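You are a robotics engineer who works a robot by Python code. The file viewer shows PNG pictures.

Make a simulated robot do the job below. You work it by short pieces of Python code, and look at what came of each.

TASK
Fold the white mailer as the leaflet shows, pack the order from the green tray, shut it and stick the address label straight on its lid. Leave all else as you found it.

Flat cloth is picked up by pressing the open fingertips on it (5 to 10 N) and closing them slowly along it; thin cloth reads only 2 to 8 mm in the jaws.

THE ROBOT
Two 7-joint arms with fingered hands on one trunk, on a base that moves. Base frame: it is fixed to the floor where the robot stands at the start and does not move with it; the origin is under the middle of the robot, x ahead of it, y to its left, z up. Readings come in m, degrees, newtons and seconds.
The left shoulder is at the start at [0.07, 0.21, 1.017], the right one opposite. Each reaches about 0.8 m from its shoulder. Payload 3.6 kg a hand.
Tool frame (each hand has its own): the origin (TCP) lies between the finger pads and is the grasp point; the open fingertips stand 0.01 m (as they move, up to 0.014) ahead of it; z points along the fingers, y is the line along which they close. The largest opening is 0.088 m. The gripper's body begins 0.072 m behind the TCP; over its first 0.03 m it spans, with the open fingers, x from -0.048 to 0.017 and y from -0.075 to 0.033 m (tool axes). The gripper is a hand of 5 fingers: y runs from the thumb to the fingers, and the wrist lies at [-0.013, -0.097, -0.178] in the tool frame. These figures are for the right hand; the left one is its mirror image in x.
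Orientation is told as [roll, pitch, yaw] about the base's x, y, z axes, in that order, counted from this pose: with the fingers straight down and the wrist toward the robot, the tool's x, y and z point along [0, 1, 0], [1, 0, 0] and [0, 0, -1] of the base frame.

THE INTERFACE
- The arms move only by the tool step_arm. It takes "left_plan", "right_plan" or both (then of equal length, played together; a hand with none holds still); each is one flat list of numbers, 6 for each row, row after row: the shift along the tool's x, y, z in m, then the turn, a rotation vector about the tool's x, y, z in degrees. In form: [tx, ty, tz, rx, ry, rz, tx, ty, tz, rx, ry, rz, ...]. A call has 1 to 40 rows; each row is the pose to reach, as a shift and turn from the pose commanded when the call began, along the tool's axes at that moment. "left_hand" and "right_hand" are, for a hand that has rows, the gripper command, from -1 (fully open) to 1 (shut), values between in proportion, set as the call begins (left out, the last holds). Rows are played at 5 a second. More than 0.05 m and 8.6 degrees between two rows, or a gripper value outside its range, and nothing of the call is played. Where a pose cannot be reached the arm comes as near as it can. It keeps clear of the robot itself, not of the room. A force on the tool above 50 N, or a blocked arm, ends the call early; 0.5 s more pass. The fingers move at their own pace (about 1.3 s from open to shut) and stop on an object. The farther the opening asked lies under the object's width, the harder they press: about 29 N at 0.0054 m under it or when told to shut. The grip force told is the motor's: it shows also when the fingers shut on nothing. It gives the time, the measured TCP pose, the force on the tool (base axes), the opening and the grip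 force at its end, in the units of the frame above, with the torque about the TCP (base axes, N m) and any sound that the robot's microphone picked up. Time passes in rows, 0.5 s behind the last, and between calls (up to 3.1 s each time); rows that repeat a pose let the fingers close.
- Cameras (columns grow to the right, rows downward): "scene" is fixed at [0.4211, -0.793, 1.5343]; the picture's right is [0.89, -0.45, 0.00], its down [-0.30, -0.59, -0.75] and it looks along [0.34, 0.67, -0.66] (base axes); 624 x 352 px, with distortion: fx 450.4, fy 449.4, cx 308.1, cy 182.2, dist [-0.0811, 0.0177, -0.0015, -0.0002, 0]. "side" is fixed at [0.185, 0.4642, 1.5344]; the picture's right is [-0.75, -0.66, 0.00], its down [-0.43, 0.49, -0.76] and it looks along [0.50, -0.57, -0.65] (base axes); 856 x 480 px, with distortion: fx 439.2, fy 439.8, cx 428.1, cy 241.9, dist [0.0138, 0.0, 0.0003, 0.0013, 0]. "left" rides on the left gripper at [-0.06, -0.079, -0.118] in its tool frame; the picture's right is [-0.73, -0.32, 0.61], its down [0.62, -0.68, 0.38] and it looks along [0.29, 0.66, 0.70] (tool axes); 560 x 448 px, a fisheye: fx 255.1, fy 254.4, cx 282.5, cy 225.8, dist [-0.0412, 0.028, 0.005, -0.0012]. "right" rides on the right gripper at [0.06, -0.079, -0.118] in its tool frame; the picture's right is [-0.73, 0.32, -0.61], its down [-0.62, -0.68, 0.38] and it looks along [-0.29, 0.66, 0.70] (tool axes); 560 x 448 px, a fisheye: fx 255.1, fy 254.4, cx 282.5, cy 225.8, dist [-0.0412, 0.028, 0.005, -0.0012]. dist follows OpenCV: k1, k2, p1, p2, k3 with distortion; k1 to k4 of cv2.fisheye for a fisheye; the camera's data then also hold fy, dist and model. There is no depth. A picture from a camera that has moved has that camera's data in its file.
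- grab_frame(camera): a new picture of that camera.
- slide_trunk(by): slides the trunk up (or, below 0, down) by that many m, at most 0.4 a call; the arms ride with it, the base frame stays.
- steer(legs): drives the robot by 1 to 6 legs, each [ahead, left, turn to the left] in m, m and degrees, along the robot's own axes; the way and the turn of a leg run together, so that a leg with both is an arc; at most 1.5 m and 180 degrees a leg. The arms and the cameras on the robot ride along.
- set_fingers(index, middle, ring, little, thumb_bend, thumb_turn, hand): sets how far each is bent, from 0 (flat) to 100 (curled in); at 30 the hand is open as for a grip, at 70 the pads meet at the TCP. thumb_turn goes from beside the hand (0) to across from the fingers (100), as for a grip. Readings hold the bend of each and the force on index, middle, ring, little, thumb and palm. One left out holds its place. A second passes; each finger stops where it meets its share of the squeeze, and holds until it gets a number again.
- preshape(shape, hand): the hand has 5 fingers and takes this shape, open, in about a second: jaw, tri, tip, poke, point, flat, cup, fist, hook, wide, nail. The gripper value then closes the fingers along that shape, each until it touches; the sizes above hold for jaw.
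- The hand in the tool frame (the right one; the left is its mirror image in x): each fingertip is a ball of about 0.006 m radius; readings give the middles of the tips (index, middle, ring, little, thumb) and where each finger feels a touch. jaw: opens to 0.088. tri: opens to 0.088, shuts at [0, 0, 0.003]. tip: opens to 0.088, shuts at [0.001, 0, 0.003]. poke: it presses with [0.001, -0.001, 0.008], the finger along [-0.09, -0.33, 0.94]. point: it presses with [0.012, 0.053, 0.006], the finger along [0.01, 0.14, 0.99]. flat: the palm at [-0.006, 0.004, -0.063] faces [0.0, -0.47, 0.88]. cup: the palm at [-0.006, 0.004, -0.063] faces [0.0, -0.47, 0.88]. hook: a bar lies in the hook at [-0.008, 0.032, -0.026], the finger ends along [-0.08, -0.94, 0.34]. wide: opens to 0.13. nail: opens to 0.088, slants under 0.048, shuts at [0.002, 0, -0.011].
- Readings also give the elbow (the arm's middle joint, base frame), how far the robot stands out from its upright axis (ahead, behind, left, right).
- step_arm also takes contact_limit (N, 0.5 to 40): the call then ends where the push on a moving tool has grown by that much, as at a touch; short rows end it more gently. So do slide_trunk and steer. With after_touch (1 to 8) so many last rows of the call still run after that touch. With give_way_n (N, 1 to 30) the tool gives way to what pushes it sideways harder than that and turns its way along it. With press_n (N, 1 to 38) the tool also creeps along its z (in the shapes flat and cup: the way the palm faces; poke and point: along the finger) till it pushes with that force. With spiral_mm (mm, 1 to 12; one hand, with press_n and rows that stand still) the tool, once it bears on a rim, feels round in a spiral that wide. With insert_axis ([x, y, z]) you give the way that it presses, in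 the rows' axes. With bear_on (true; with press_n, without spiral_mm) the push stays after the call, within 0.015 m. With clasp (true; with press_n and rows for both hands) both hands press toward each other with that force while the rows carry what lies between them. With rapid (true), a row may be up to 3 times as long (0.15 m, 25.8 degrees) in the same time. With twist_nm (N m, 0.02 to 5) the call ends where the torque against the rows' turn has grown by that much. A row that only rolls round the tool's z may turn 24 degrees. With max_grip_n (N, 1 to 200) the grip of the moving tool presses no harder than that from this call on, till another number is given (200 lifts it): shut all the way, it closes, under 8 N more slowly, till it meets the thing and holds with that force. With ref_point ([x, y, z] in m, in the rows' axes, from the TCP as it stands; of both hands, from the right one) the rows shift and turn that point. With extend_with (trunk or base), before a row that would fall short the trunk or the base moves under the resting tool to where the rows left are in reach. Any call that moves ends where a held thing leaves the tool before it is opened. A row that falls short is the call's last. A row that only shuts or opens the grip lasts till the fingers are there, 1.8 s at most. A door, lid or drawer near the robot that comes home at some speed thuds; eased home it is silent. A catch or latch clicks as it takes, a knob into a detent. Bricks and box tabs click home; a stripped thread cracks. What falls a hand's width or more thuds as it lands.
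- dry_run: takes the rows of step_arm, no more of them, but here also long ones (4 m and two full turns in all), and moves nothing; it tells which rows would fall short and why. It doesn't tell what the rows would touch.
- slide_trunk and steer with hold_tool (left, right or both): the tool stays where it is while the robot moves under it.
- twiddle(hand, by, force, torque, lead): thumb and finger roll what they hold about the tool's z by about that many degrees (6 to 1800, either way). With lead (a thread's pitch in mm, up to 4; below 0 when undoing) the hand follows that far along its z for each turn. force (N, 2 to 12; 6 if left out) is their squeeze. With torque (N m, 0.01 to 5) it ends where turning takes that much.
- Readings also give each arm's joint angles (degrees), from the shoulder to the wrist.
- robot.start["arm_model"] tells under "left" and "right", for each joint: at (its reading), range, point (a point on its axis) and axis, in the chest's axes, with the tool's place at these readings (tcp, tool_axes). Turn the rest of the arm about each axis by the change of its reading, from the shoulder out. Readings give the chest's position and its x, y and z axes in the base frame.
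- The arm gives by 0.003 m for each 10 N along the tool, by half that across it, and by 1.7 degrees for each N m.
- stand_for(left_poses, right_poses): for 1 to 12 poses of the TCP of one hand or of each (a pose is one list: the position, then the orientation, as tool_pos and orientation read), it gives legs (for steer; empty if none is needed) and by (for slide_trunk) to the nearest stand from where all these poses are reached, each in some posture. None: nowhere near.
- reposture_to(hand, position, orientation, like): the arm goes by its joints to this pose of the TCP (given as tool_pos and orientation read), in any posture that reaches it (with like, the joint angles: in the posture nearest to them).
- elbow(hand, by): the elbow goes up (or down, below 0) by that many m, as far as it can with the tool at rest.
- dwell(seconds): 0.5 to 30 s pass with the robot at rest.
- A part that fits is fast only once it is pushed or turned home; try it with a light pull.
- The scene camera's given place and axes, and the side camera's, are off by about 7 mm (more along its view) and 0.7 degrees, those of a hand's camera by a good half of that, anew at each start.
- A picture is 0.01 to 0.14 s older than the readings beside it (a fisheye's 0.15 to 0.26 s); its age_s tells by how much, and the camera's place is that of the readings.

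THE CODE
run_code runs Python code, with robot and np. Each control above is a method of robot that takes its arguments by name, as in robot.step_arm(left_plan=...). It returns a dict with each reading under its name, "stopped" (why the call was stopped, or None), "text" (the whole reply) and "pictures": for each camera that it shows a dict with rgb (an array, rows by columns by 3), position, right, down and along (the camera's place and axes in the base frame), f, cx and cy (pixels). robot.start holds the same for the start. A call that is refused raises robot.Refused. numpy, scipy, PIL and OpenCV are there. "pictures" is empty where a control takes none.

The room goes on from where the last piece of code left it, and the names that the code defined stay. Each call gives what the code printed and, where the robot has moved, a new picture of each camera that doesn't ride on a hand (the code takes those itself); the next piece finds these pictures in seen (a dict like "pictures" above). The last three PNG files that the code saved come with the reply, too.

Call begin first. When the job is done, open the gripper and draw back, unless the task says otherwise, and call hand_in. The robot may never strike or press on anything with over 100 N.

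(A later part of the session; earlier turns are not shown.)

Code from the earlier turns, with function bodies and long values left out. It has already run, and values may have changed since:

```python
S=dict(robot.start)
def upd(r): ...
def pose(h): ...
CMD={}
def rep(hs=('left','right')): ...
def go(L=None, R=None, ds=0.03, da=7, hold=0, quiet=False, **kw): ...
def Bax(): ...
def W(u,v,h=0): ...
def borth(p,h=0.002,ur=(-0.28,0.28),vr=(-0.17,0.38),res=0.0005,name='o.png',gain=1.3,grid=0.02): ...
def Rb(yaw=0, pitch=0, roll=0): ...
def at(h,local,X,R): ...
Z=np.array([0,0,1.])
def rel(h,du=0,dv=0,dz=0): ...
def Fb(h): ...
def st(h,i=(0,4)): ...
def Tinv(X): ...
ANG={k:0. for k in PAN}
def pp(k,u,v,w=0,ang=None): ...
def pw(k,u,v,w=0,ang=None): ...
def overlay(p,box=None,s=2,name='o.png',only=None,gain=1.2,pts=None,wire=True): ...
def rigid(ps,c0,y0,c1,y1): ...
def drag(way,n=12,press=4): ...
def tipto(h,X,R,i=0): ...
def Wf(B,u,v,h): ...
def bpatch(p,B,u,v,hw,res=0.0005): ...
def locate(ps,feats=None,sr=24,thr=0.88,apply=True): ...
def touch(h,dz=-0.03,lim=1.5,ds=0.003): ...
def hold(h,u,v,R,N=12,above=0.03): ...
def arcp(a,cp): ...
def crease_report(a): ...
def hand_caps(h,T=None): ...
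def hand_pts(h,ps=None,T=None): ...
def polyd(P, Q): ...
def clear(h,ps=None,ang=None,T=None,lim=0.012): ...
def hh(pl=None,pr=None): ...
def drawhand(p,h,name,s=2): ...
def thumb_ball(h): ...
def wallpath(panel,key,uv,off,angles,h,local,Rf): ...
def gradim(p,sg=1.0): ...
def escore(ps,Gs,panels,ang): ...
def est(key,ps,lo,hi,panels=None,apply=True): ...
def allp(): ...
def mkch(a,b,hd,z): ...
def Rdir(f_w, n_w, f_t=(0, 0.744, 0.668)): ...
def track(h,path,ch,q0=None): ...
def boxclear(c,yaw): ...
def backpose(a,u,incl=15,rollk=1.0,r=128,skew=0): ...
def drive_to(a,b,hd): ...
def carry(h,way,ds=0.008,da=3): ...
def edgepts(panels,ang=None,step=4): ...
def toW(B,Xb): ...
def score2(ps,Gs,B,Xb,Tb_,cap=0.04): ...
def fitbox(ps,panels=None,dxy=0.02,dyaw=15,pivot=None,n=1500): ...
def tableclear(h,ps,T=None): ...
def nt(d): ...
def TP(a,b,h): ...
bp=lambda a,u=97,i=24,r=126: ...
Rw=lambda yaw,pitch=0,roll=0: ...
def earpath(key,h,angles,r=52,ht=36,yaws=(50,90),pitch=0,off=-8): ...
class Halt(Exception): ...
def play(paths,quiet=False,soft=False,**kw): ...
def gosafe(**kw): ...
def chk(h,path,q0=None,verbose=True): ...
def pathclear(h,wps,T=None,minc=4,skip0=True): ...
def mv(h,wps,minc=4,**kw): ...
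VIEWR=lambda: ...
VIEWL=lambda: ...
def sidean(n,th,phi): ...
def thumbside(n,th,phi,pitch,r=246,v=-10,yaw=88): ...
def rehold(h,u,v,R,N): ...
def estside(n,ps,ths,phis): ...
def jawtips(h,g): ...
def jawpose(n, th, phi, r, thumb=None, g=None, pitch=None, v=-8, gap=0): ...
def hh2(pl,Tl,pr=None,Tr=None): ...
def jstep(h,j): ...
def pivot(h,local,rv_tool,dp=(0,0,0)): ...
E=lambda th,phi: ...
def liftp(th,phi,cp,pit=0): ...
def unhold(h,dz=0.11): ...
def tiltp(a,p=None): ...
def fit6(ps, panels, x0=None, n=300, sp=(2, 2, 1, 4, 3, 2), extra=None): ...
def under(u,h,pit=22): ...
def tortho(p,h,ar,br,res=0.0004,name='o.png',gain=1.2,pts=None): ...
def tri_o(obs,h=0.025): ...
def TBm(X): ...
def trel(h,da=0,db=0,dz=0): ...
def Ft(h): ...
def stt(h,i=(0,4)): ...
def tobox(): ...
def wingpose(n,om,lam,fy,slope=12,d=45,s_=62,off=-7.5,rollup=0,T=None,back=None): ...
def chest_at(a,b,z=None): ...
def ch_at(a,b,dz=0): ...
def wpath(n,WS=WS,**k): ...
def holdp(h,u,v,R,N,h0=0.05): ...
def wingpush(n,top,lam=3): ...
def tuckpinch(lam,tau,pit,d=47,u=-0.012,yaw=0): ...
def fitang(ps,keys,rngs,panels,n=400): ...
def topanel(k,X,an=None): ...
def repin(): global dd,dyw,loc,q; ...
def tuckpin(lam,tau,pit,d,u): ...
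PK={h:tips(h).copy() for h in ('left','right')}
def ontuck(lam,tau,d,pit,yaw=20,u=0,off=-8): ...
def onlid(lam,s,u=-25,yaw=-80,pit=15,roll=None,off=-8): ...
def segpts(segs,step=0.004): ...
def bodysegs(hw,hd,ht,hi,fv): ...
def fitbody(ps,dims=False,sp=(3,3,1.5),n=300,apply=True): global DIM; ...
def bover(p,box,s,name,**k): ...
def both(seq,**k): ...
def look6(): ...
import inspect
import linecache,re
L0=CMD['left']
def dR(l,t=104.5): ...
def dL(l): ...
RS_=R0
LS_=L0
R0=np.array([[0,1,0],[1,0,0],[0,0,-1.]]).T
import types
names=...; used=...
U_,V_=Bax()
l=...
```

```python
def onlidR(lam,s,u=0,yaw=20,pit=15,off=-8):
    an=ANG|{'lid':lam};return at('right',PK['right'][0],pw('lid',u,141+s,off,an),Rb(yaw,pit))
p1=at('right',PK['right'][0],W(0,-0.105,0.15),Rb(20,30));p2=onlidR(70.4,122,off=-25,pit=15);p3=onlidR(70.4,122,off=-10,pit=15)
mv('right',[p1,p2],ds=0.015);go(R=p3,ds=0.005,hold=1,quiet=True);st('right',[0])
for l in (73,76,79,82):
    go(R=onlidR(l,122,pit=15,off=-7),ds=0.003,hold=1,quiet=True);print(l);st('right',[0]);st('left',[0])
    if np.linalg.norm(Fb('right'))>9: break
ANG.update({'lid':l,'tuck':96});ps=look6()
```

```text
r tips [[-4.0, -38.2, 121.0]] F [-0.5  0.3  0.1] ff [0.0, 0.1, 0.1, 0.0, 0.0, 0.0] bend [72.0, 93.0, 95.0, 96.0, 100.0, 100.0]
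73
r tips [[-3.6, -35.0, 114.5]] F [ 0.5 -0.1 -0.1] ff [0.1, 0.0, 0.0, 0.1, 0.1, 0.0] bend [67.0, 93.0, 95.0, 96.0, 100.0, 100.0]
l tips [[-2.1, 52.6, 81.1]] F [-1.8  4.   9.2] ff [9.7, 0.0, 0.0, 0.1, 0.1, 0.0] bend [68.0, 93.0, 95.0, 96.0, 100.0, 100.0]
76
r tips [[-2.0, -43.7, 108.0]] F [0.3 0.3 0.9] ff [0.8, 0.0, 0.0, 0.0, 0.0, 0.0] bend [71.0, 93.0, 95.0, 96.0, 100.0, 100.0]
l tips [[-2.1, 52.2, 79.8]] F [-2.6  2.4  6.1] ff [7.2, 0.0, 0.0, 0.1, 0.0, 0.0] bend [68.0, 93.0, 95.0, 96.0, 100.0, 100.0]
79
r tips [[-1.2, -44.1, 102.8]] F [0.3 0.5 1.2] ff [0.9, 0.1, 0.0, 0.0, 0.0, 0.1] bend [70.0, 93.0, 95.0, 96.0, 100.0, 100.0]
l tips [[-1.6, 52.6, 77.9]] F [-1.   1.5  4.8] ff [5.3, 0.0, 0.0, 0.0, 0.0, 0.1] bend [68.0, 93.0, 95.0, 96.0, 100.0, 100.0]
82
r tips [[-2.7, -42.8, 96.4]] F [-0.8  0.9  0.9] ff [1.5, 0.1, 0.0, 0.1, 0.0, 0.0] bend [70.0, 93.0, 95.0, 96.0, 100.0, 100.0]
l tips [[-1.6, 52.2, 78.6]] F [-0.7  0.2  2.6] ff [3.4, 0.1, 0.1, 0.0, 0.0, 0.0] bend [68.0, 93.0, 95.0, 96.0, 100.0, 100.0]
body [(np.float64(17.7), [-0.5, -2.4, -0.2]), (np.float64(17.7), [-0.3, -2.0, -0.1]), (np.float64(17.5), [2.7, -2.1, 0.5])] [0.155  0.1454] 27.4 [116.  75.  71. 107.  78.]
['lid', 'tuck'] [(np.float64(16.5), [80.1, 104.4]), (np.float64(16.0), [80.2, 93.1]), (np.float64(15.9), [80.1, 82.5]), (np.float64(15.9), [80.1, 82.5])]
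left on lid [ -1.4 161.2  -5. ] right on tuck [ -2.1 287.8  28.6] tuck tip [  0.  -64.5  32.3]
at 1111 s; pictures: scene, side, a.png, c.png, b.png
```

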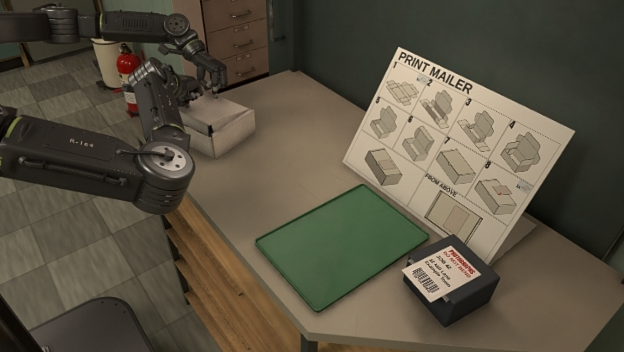

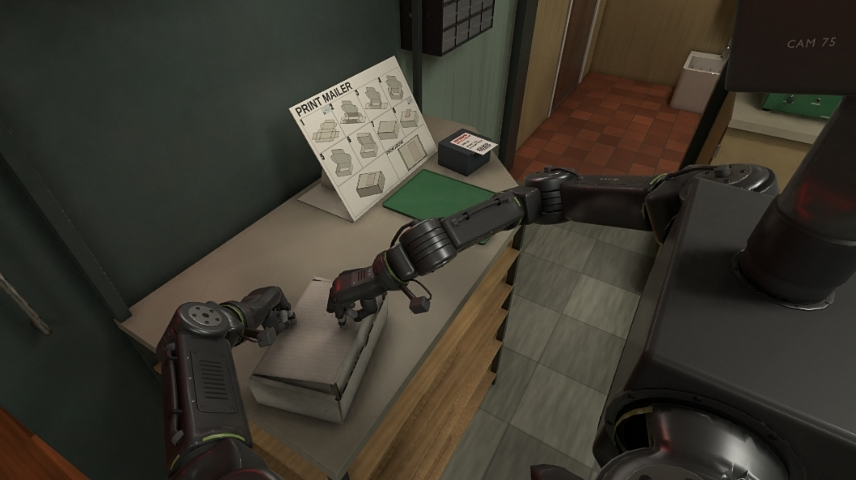

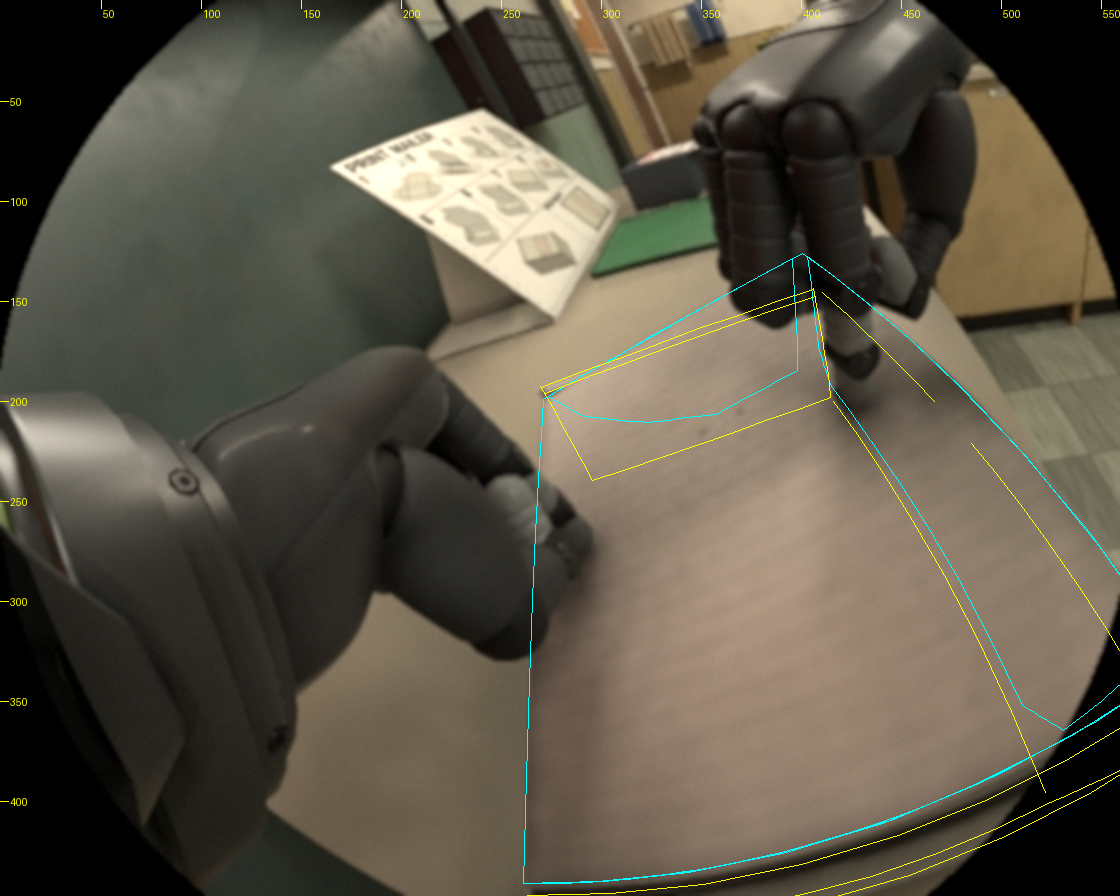

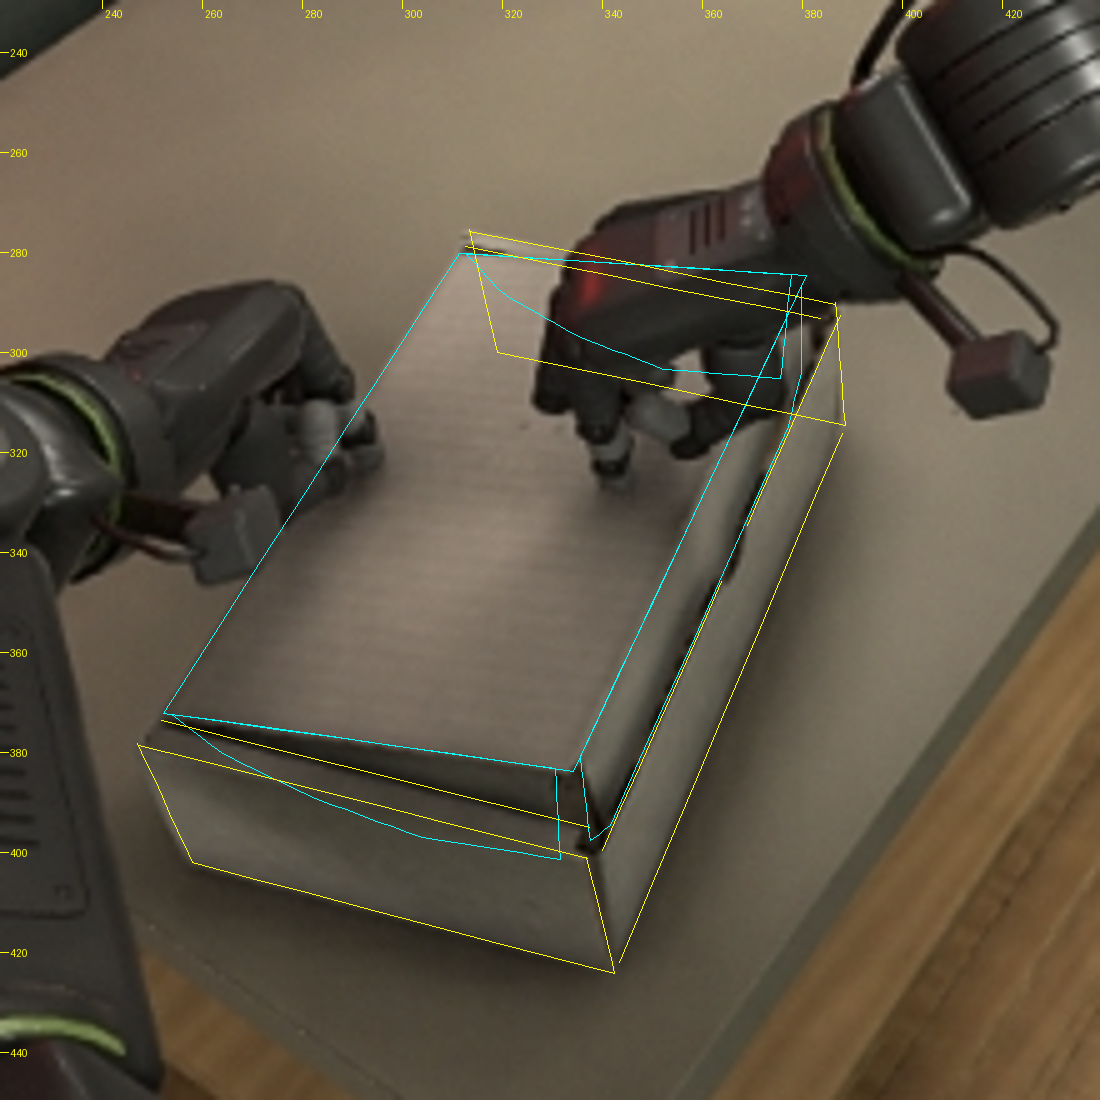

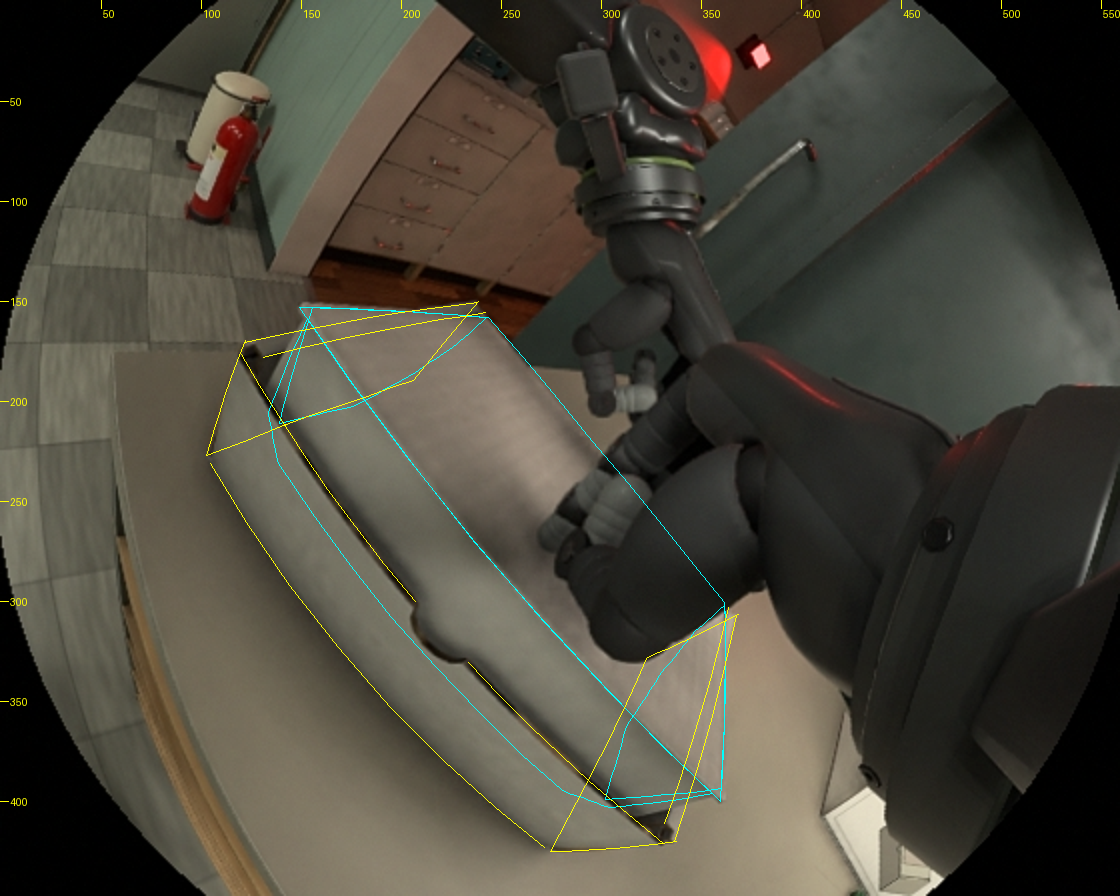

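```python
go(L=rel('left',0,0.005,0.02),ds=0.005,hold=1,quiet=True);st('right',[0])
for l in (84,86,88,89.5,91,92,93,94):
    r=go(R=onlidR(l,122,pit=15,off=-7),ds=0.003,hold=2,quiet=True);print(l);st('right',[0])
    if S['right_finger forces'][0]>7: break
ANG.update({'lid':min(l,90),'tuck':90});ps=look6()
```

```text
r tips [[-1.2, -42.1, 97.0]] F [0.3 0.6 1.7] ff [1.5, 0.0, 0.0, 0.1, 0.0, 0.0] bend [71.0, 93.0, 95.0, 96.0, 100.0, 100.0]
84
r tips [[-0.4, -44.5, 91.5]] F [ 0.  -0.4  1.1] ff [1.6, 0.1, 0.0, 0.0, 0.0, 0.0] bend [70.0, 93.0, 95.0, 96.0, 100.0, 100.0]
86
r tips [[-1.4, -43.5, 88.1]] F [1.2 0.1 1. ] ff [1.4, 0.0, 0.0, 0.1, 0.0, 0.0] bend [69.0, 93.0, 95.0, 96.0, 100.0, 100.0]
88
r tips [[-2.6, -42.8, 83.8]] F [-0.6 -1.3  1.3] ff [1.4, 0.0, 0.0, 0.0, 0.0, 0.1] bend [68.0, 93.0, 95.0, 96.0, 100.0, 100.0]
89.5
r tips [[-2.4, -43.0, 79.8]] F [-0.1  0.9  1.5] ff [1.4, 0.0, 0.0, 0.0, 0.0, 0.1] bend [69.0, 93.0, 95.0, 96.0, 100.0, 100.0]
91
r tips [[-1.7, -44.3, 75.6]] F [0.3 0.1 1.4] ff [1.3, 0.0, 0.0, 0.0, 0.1, 0.0] bend [68.0, 93.0, 95.0, 96.0, 100.0, 100.0]
92
r tips [[-2.5, -44.3, 72.9]] F [ 0.3 -0.7  1.7] ff [1.5, 0.0, 0.0, 0.0, 0.0, 0.0] bend [68.0, 93.0, 95.0, 96.0, 100.0, 100.0]
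93
r tips [[-2.5, -45.7, 72.7]] F [0.4 0.6 1.4] ff [1.5, 0.0, 0.0, 0.0, 0.0, 0.0] bend [68.0, 93.0, 95.0, 96.0, 100.0, 100.0]
94
r tips [[-2.6, -45.4, 72.2]] F [-1.1  1.   4.2] ff [4.0, 0.0, 0.1, 0.0, 0.0, 0.0] bend [69.0, 93.0, 95.0, 96.0, 100.0, 100.0]
body [(np.float64(22.2), [-0.7, 3.0, 0.6]), (np.float64(22.2), [-0.7, 3.0, 0.6]), (np.float64(22.2), [-0.7, 3.0, 0.6])] [0.1535 0.1481] 28.0 [116.  75.  71. 107.  78.]
['lid', 'tuck'] [(np.float64(21.2), [92.7, 85.0]), (np.float64(21.2), [92.7, 85.0]), (np.float64(21.2), [92.7, 84.8]), (np.float64(21.2), [92.7, 84.7])]
left on lid [  0.7 158.6 -27.4] right on tuck [ -2.4 277.2  22.5] tuck tip [  0.  -74.4   0.5]
at 1120 s; pictures: scene, side, a.png, c.png, b.png
```

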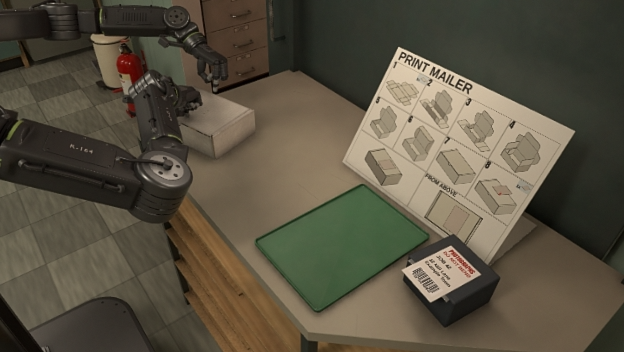

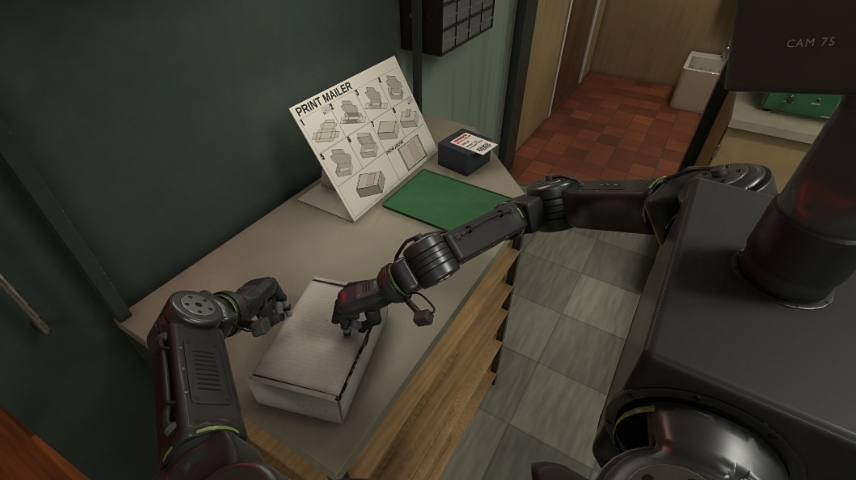

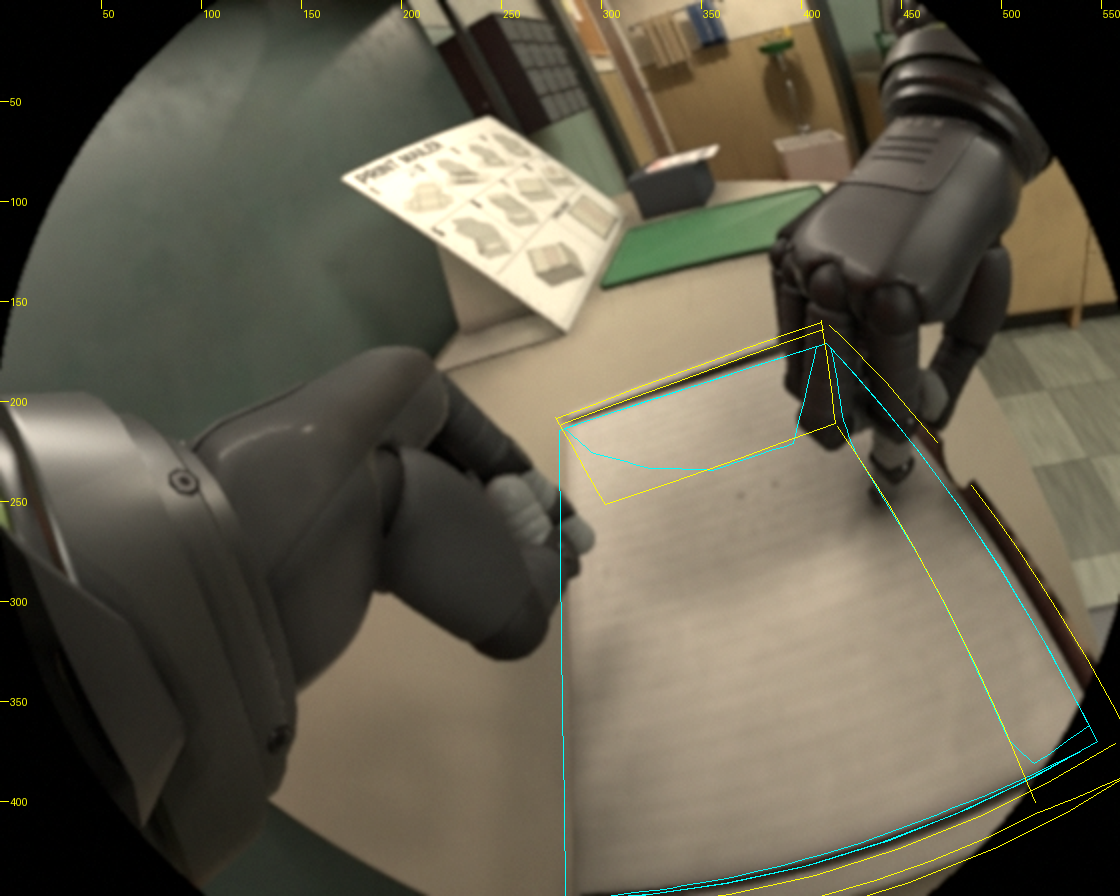

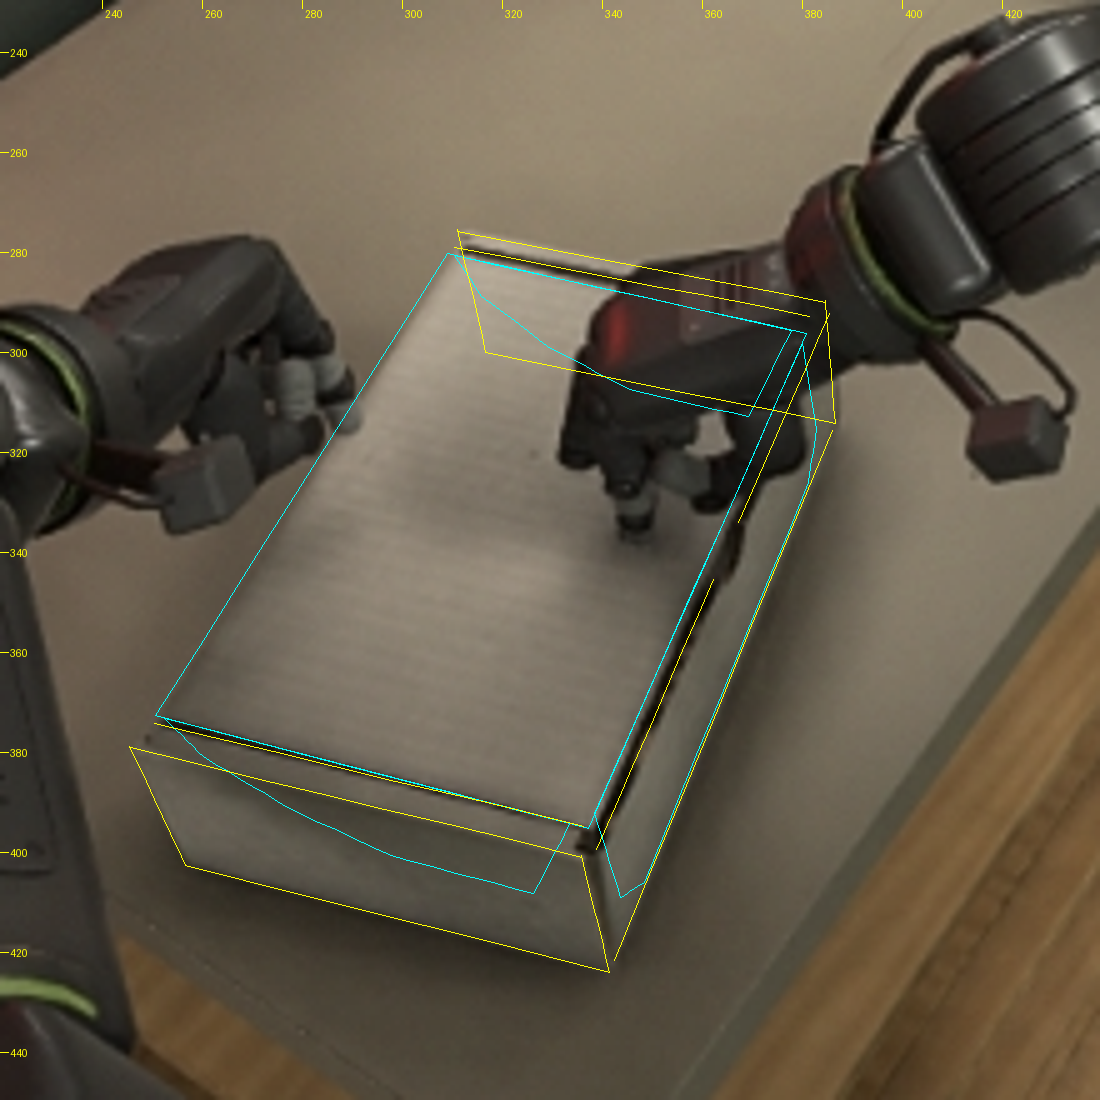

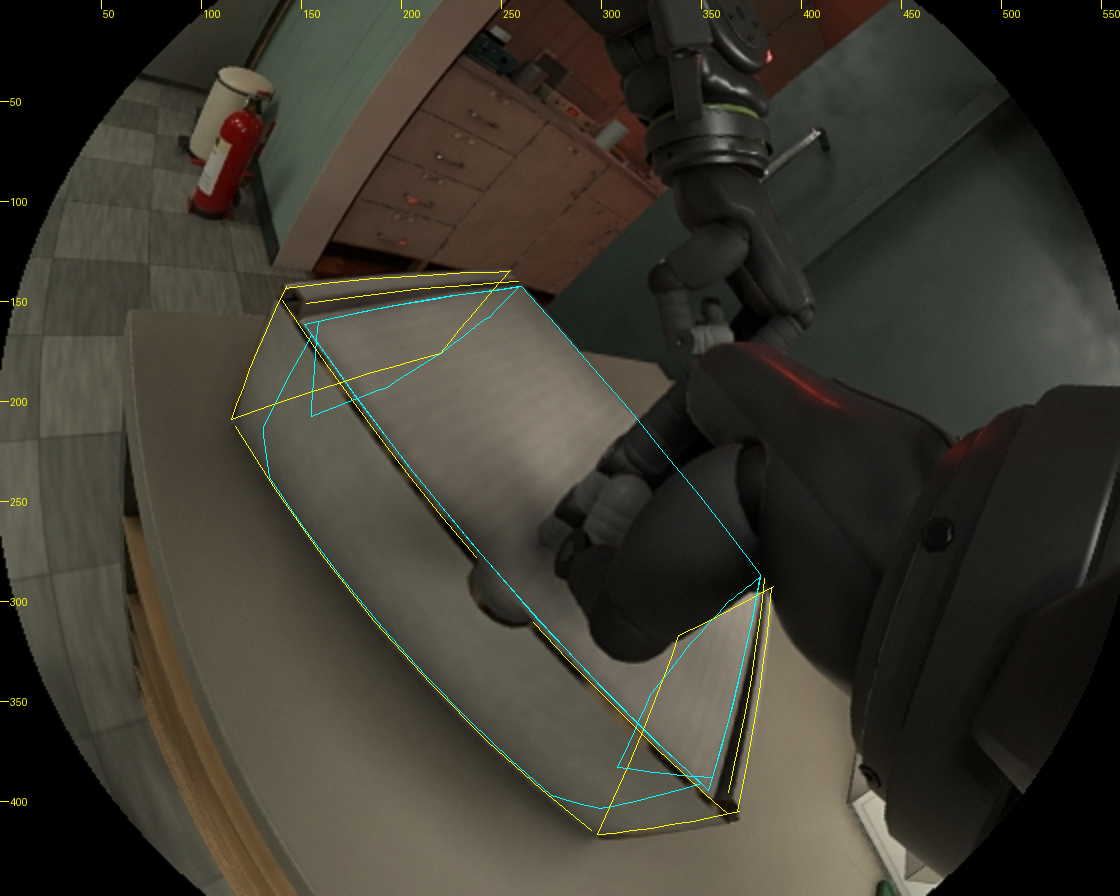

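```python
upd(robot.dwell(seconds=5));st('right',[0])
for k in range(7):
    go(R=rel('right',0,0,0.002),ds=0.002,hold=2,quiet=True);st('right',[0])
    if S['right_finger forces'][0]<0.15 and k>2: break
ANG.update({'lid':90,'tuck':90});ps=look6()
```

```text
r tips [[-2.2, -47.5, 71.7]] F [0.4 0.9 3.9] ff [4.3, 0.0, 0.1, 0.1, 0.0, 0.0] bend [68.0, 93.0, 95.0, 96.0, 100.0, 100.0]
r tips [[-2.2, -47.8, 71.9]] F [ 1.  -0.3  1.1] ff [0.4, 0.0, 0.1, 0.0, 0.1, 0.1] bend [68.0, 93.0, 95.0, 96.0, 100.0, 100.0]
r tips [[-1.9, -51.3, 73.6]] F [-0.5 -0.1  0.2] ff [0.0, 0.0, 0.1, 0.0, 0.0, 0.0] bend [71.0, 93.0, 95.0, 96.0, 100.0, 100.0]
r tips [[-1.4, -50.4, 75.6]] F [ 0.5 -0.4 -0.4] ff [0.0, 0.1, 0.0, 0.1, 0.0, 0.1] bend [71.0, 93.0, 95.0, 96.0, 100.0, 100.0]
r tips [[-1.1, -50.0, 77.4]] F [-0.8 -0.   0.1] ff [0.0, 0.1, 0.1, 0.0, 0.0, 0.0] bend [71.0, 93.0, 95.0, 96.0, 100.0, 100.0]
body [(np.float64(22.3), [-0.4, -0.4, -0.5]), (np.float64(22.3), [-0.4, -0.4, -0.5]), (np.float64(22.3), [-0.4, -0.4, -0.6])] [0.1532 0.1476] 27.5 [116.  75.  71. 107.  78.]
['lid', 'tuck'] [(np.float64(20.5), [92.8, 85.9]), (np.float64(20.5), [92.8, 85.9]), (np.float64(20.5), [92.8, 85.9]), (np.float64(20.5), [92.8, 85.8])]
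left on lid [  0.4 158.  -27.4] right on tuck [ -0.2 272.2  21.3] tuck tip [ -0.  -73.3   0.2]
at 1128 s; pictures: scene, side, a.png, c.png, b.png
```

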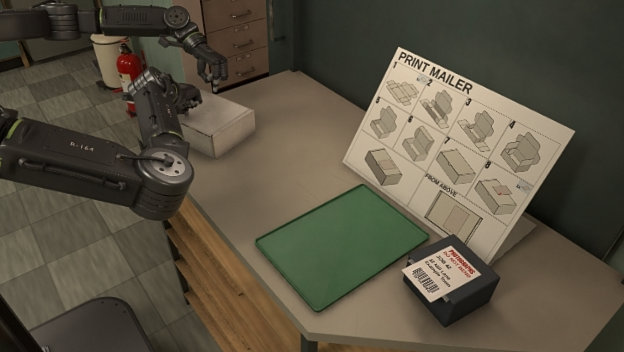

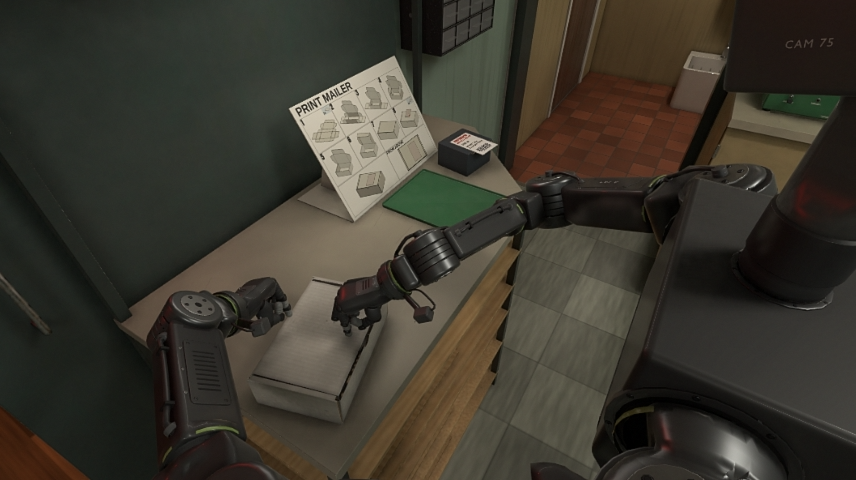

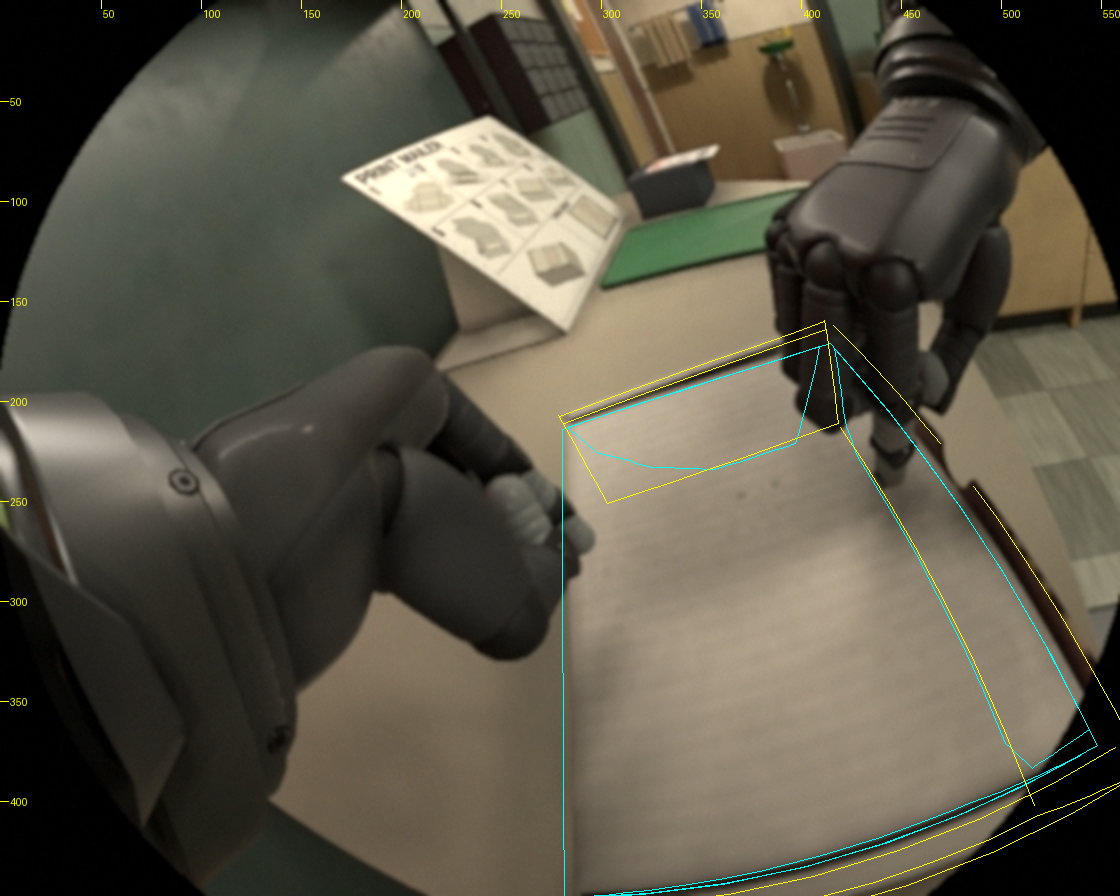

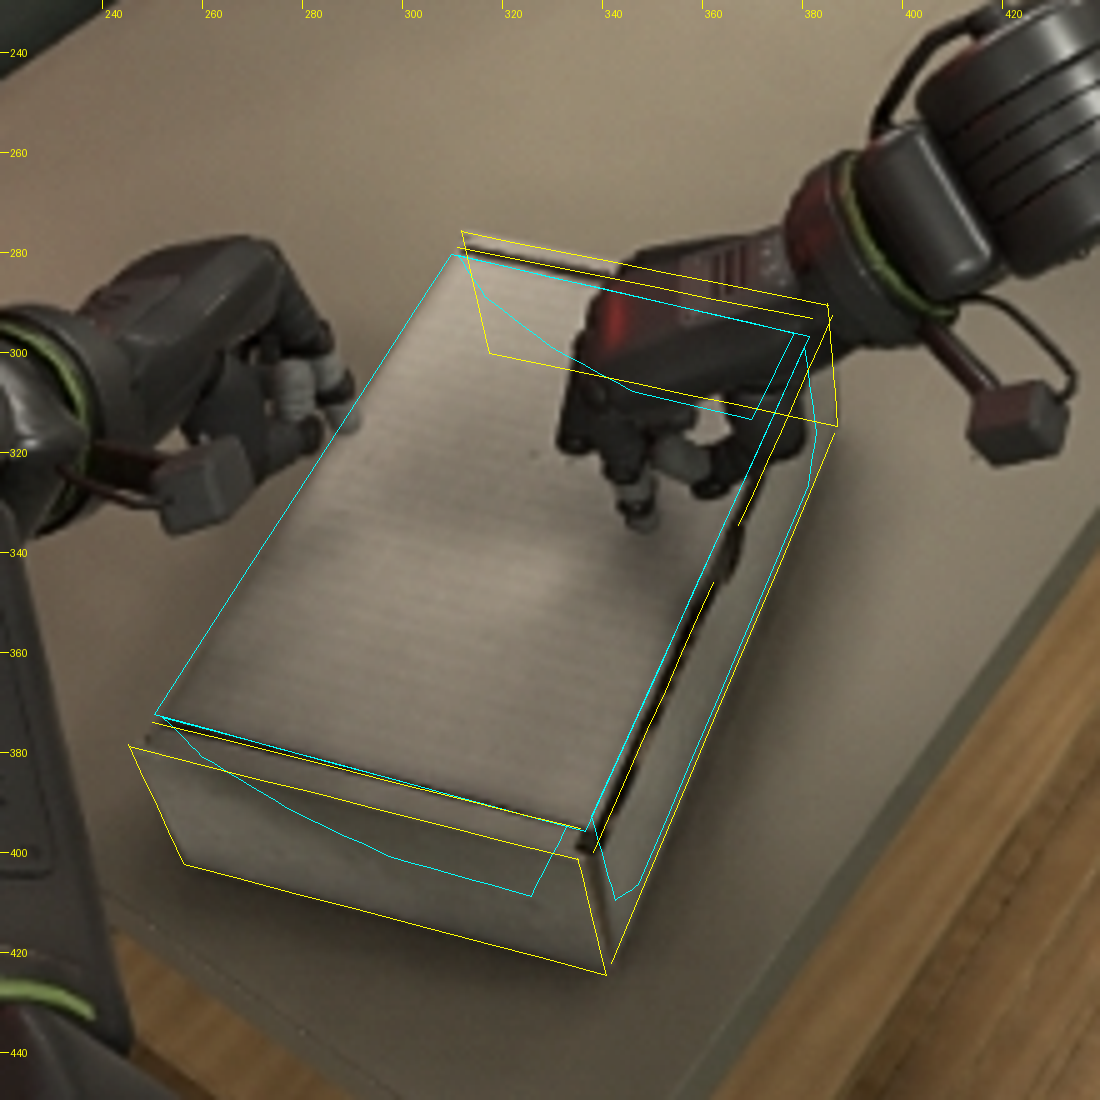

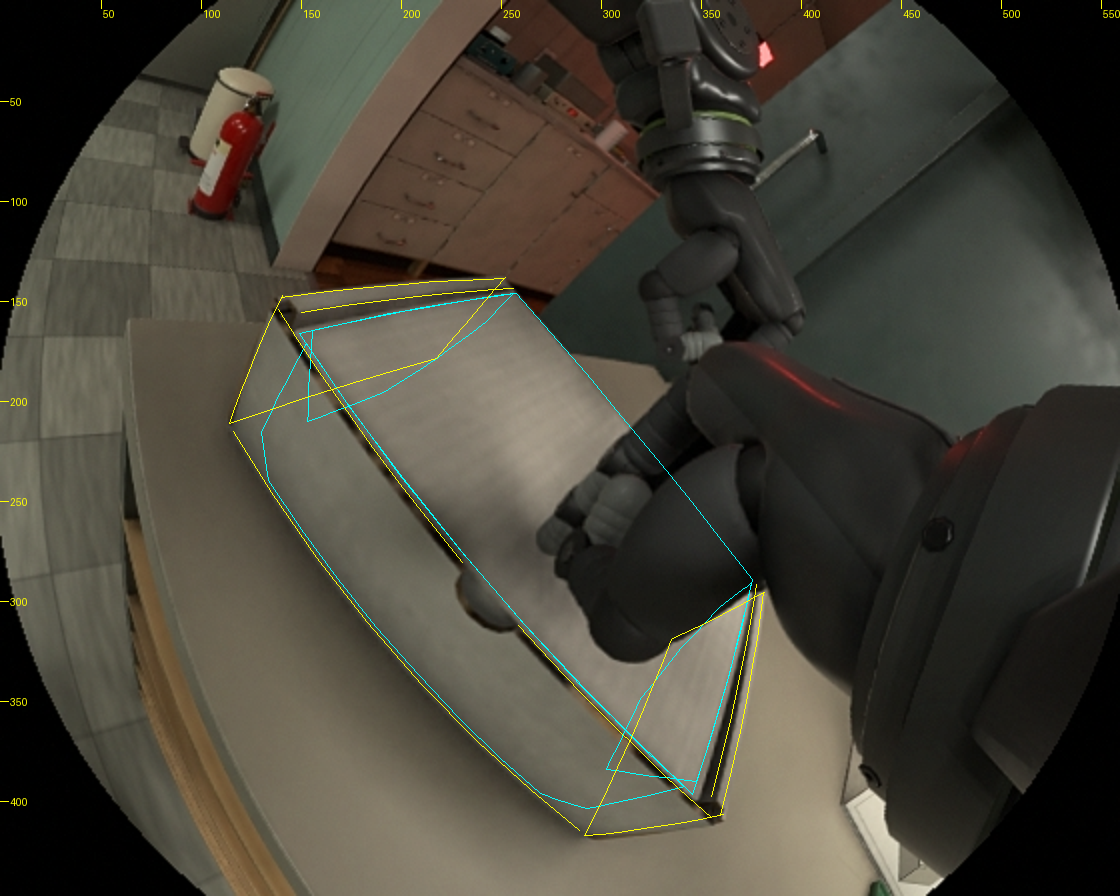

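```python
go(R=rel('right',0,0,0.08),L=rel('left',-0.03,0.0,0.10),ds=0.02,hold=2,quiet=True)
ps=allp()
borth(ps[1],0.069,(-0.15,0.15),(-0.11,0.11),0.0003,'a.png',1.3)
borth(ps[0],0.069,(-0.15,0.15),(-0.11,0.11),0.0003,'b.png',1.0)
rep(['left','right'])
```

```text
L p [0.6669 0.2872 1.0515] o [-18.3, -14.3, -47.9] F [-0.7, -0.3, 0.6] w 0.0 g 0.0 ff [0.0, 0.0, 0.1, 0.0, 0.1, 0.0] q [80, 37, -75, 69, 122, -60, -34]
R p [0.5892 0.204  1.0116] o [0.1, -14.8, 47.6] F [0.0, 0.0, -0.6] w 0.0 g 0.0 ff [0.0, 0.0, 0.0, 0.0, 0.1, 0.1] q [65, 29, -71, 114, 37, -65, 45]
at 1130 s; pictures: scene, side, a.png, b.png
```

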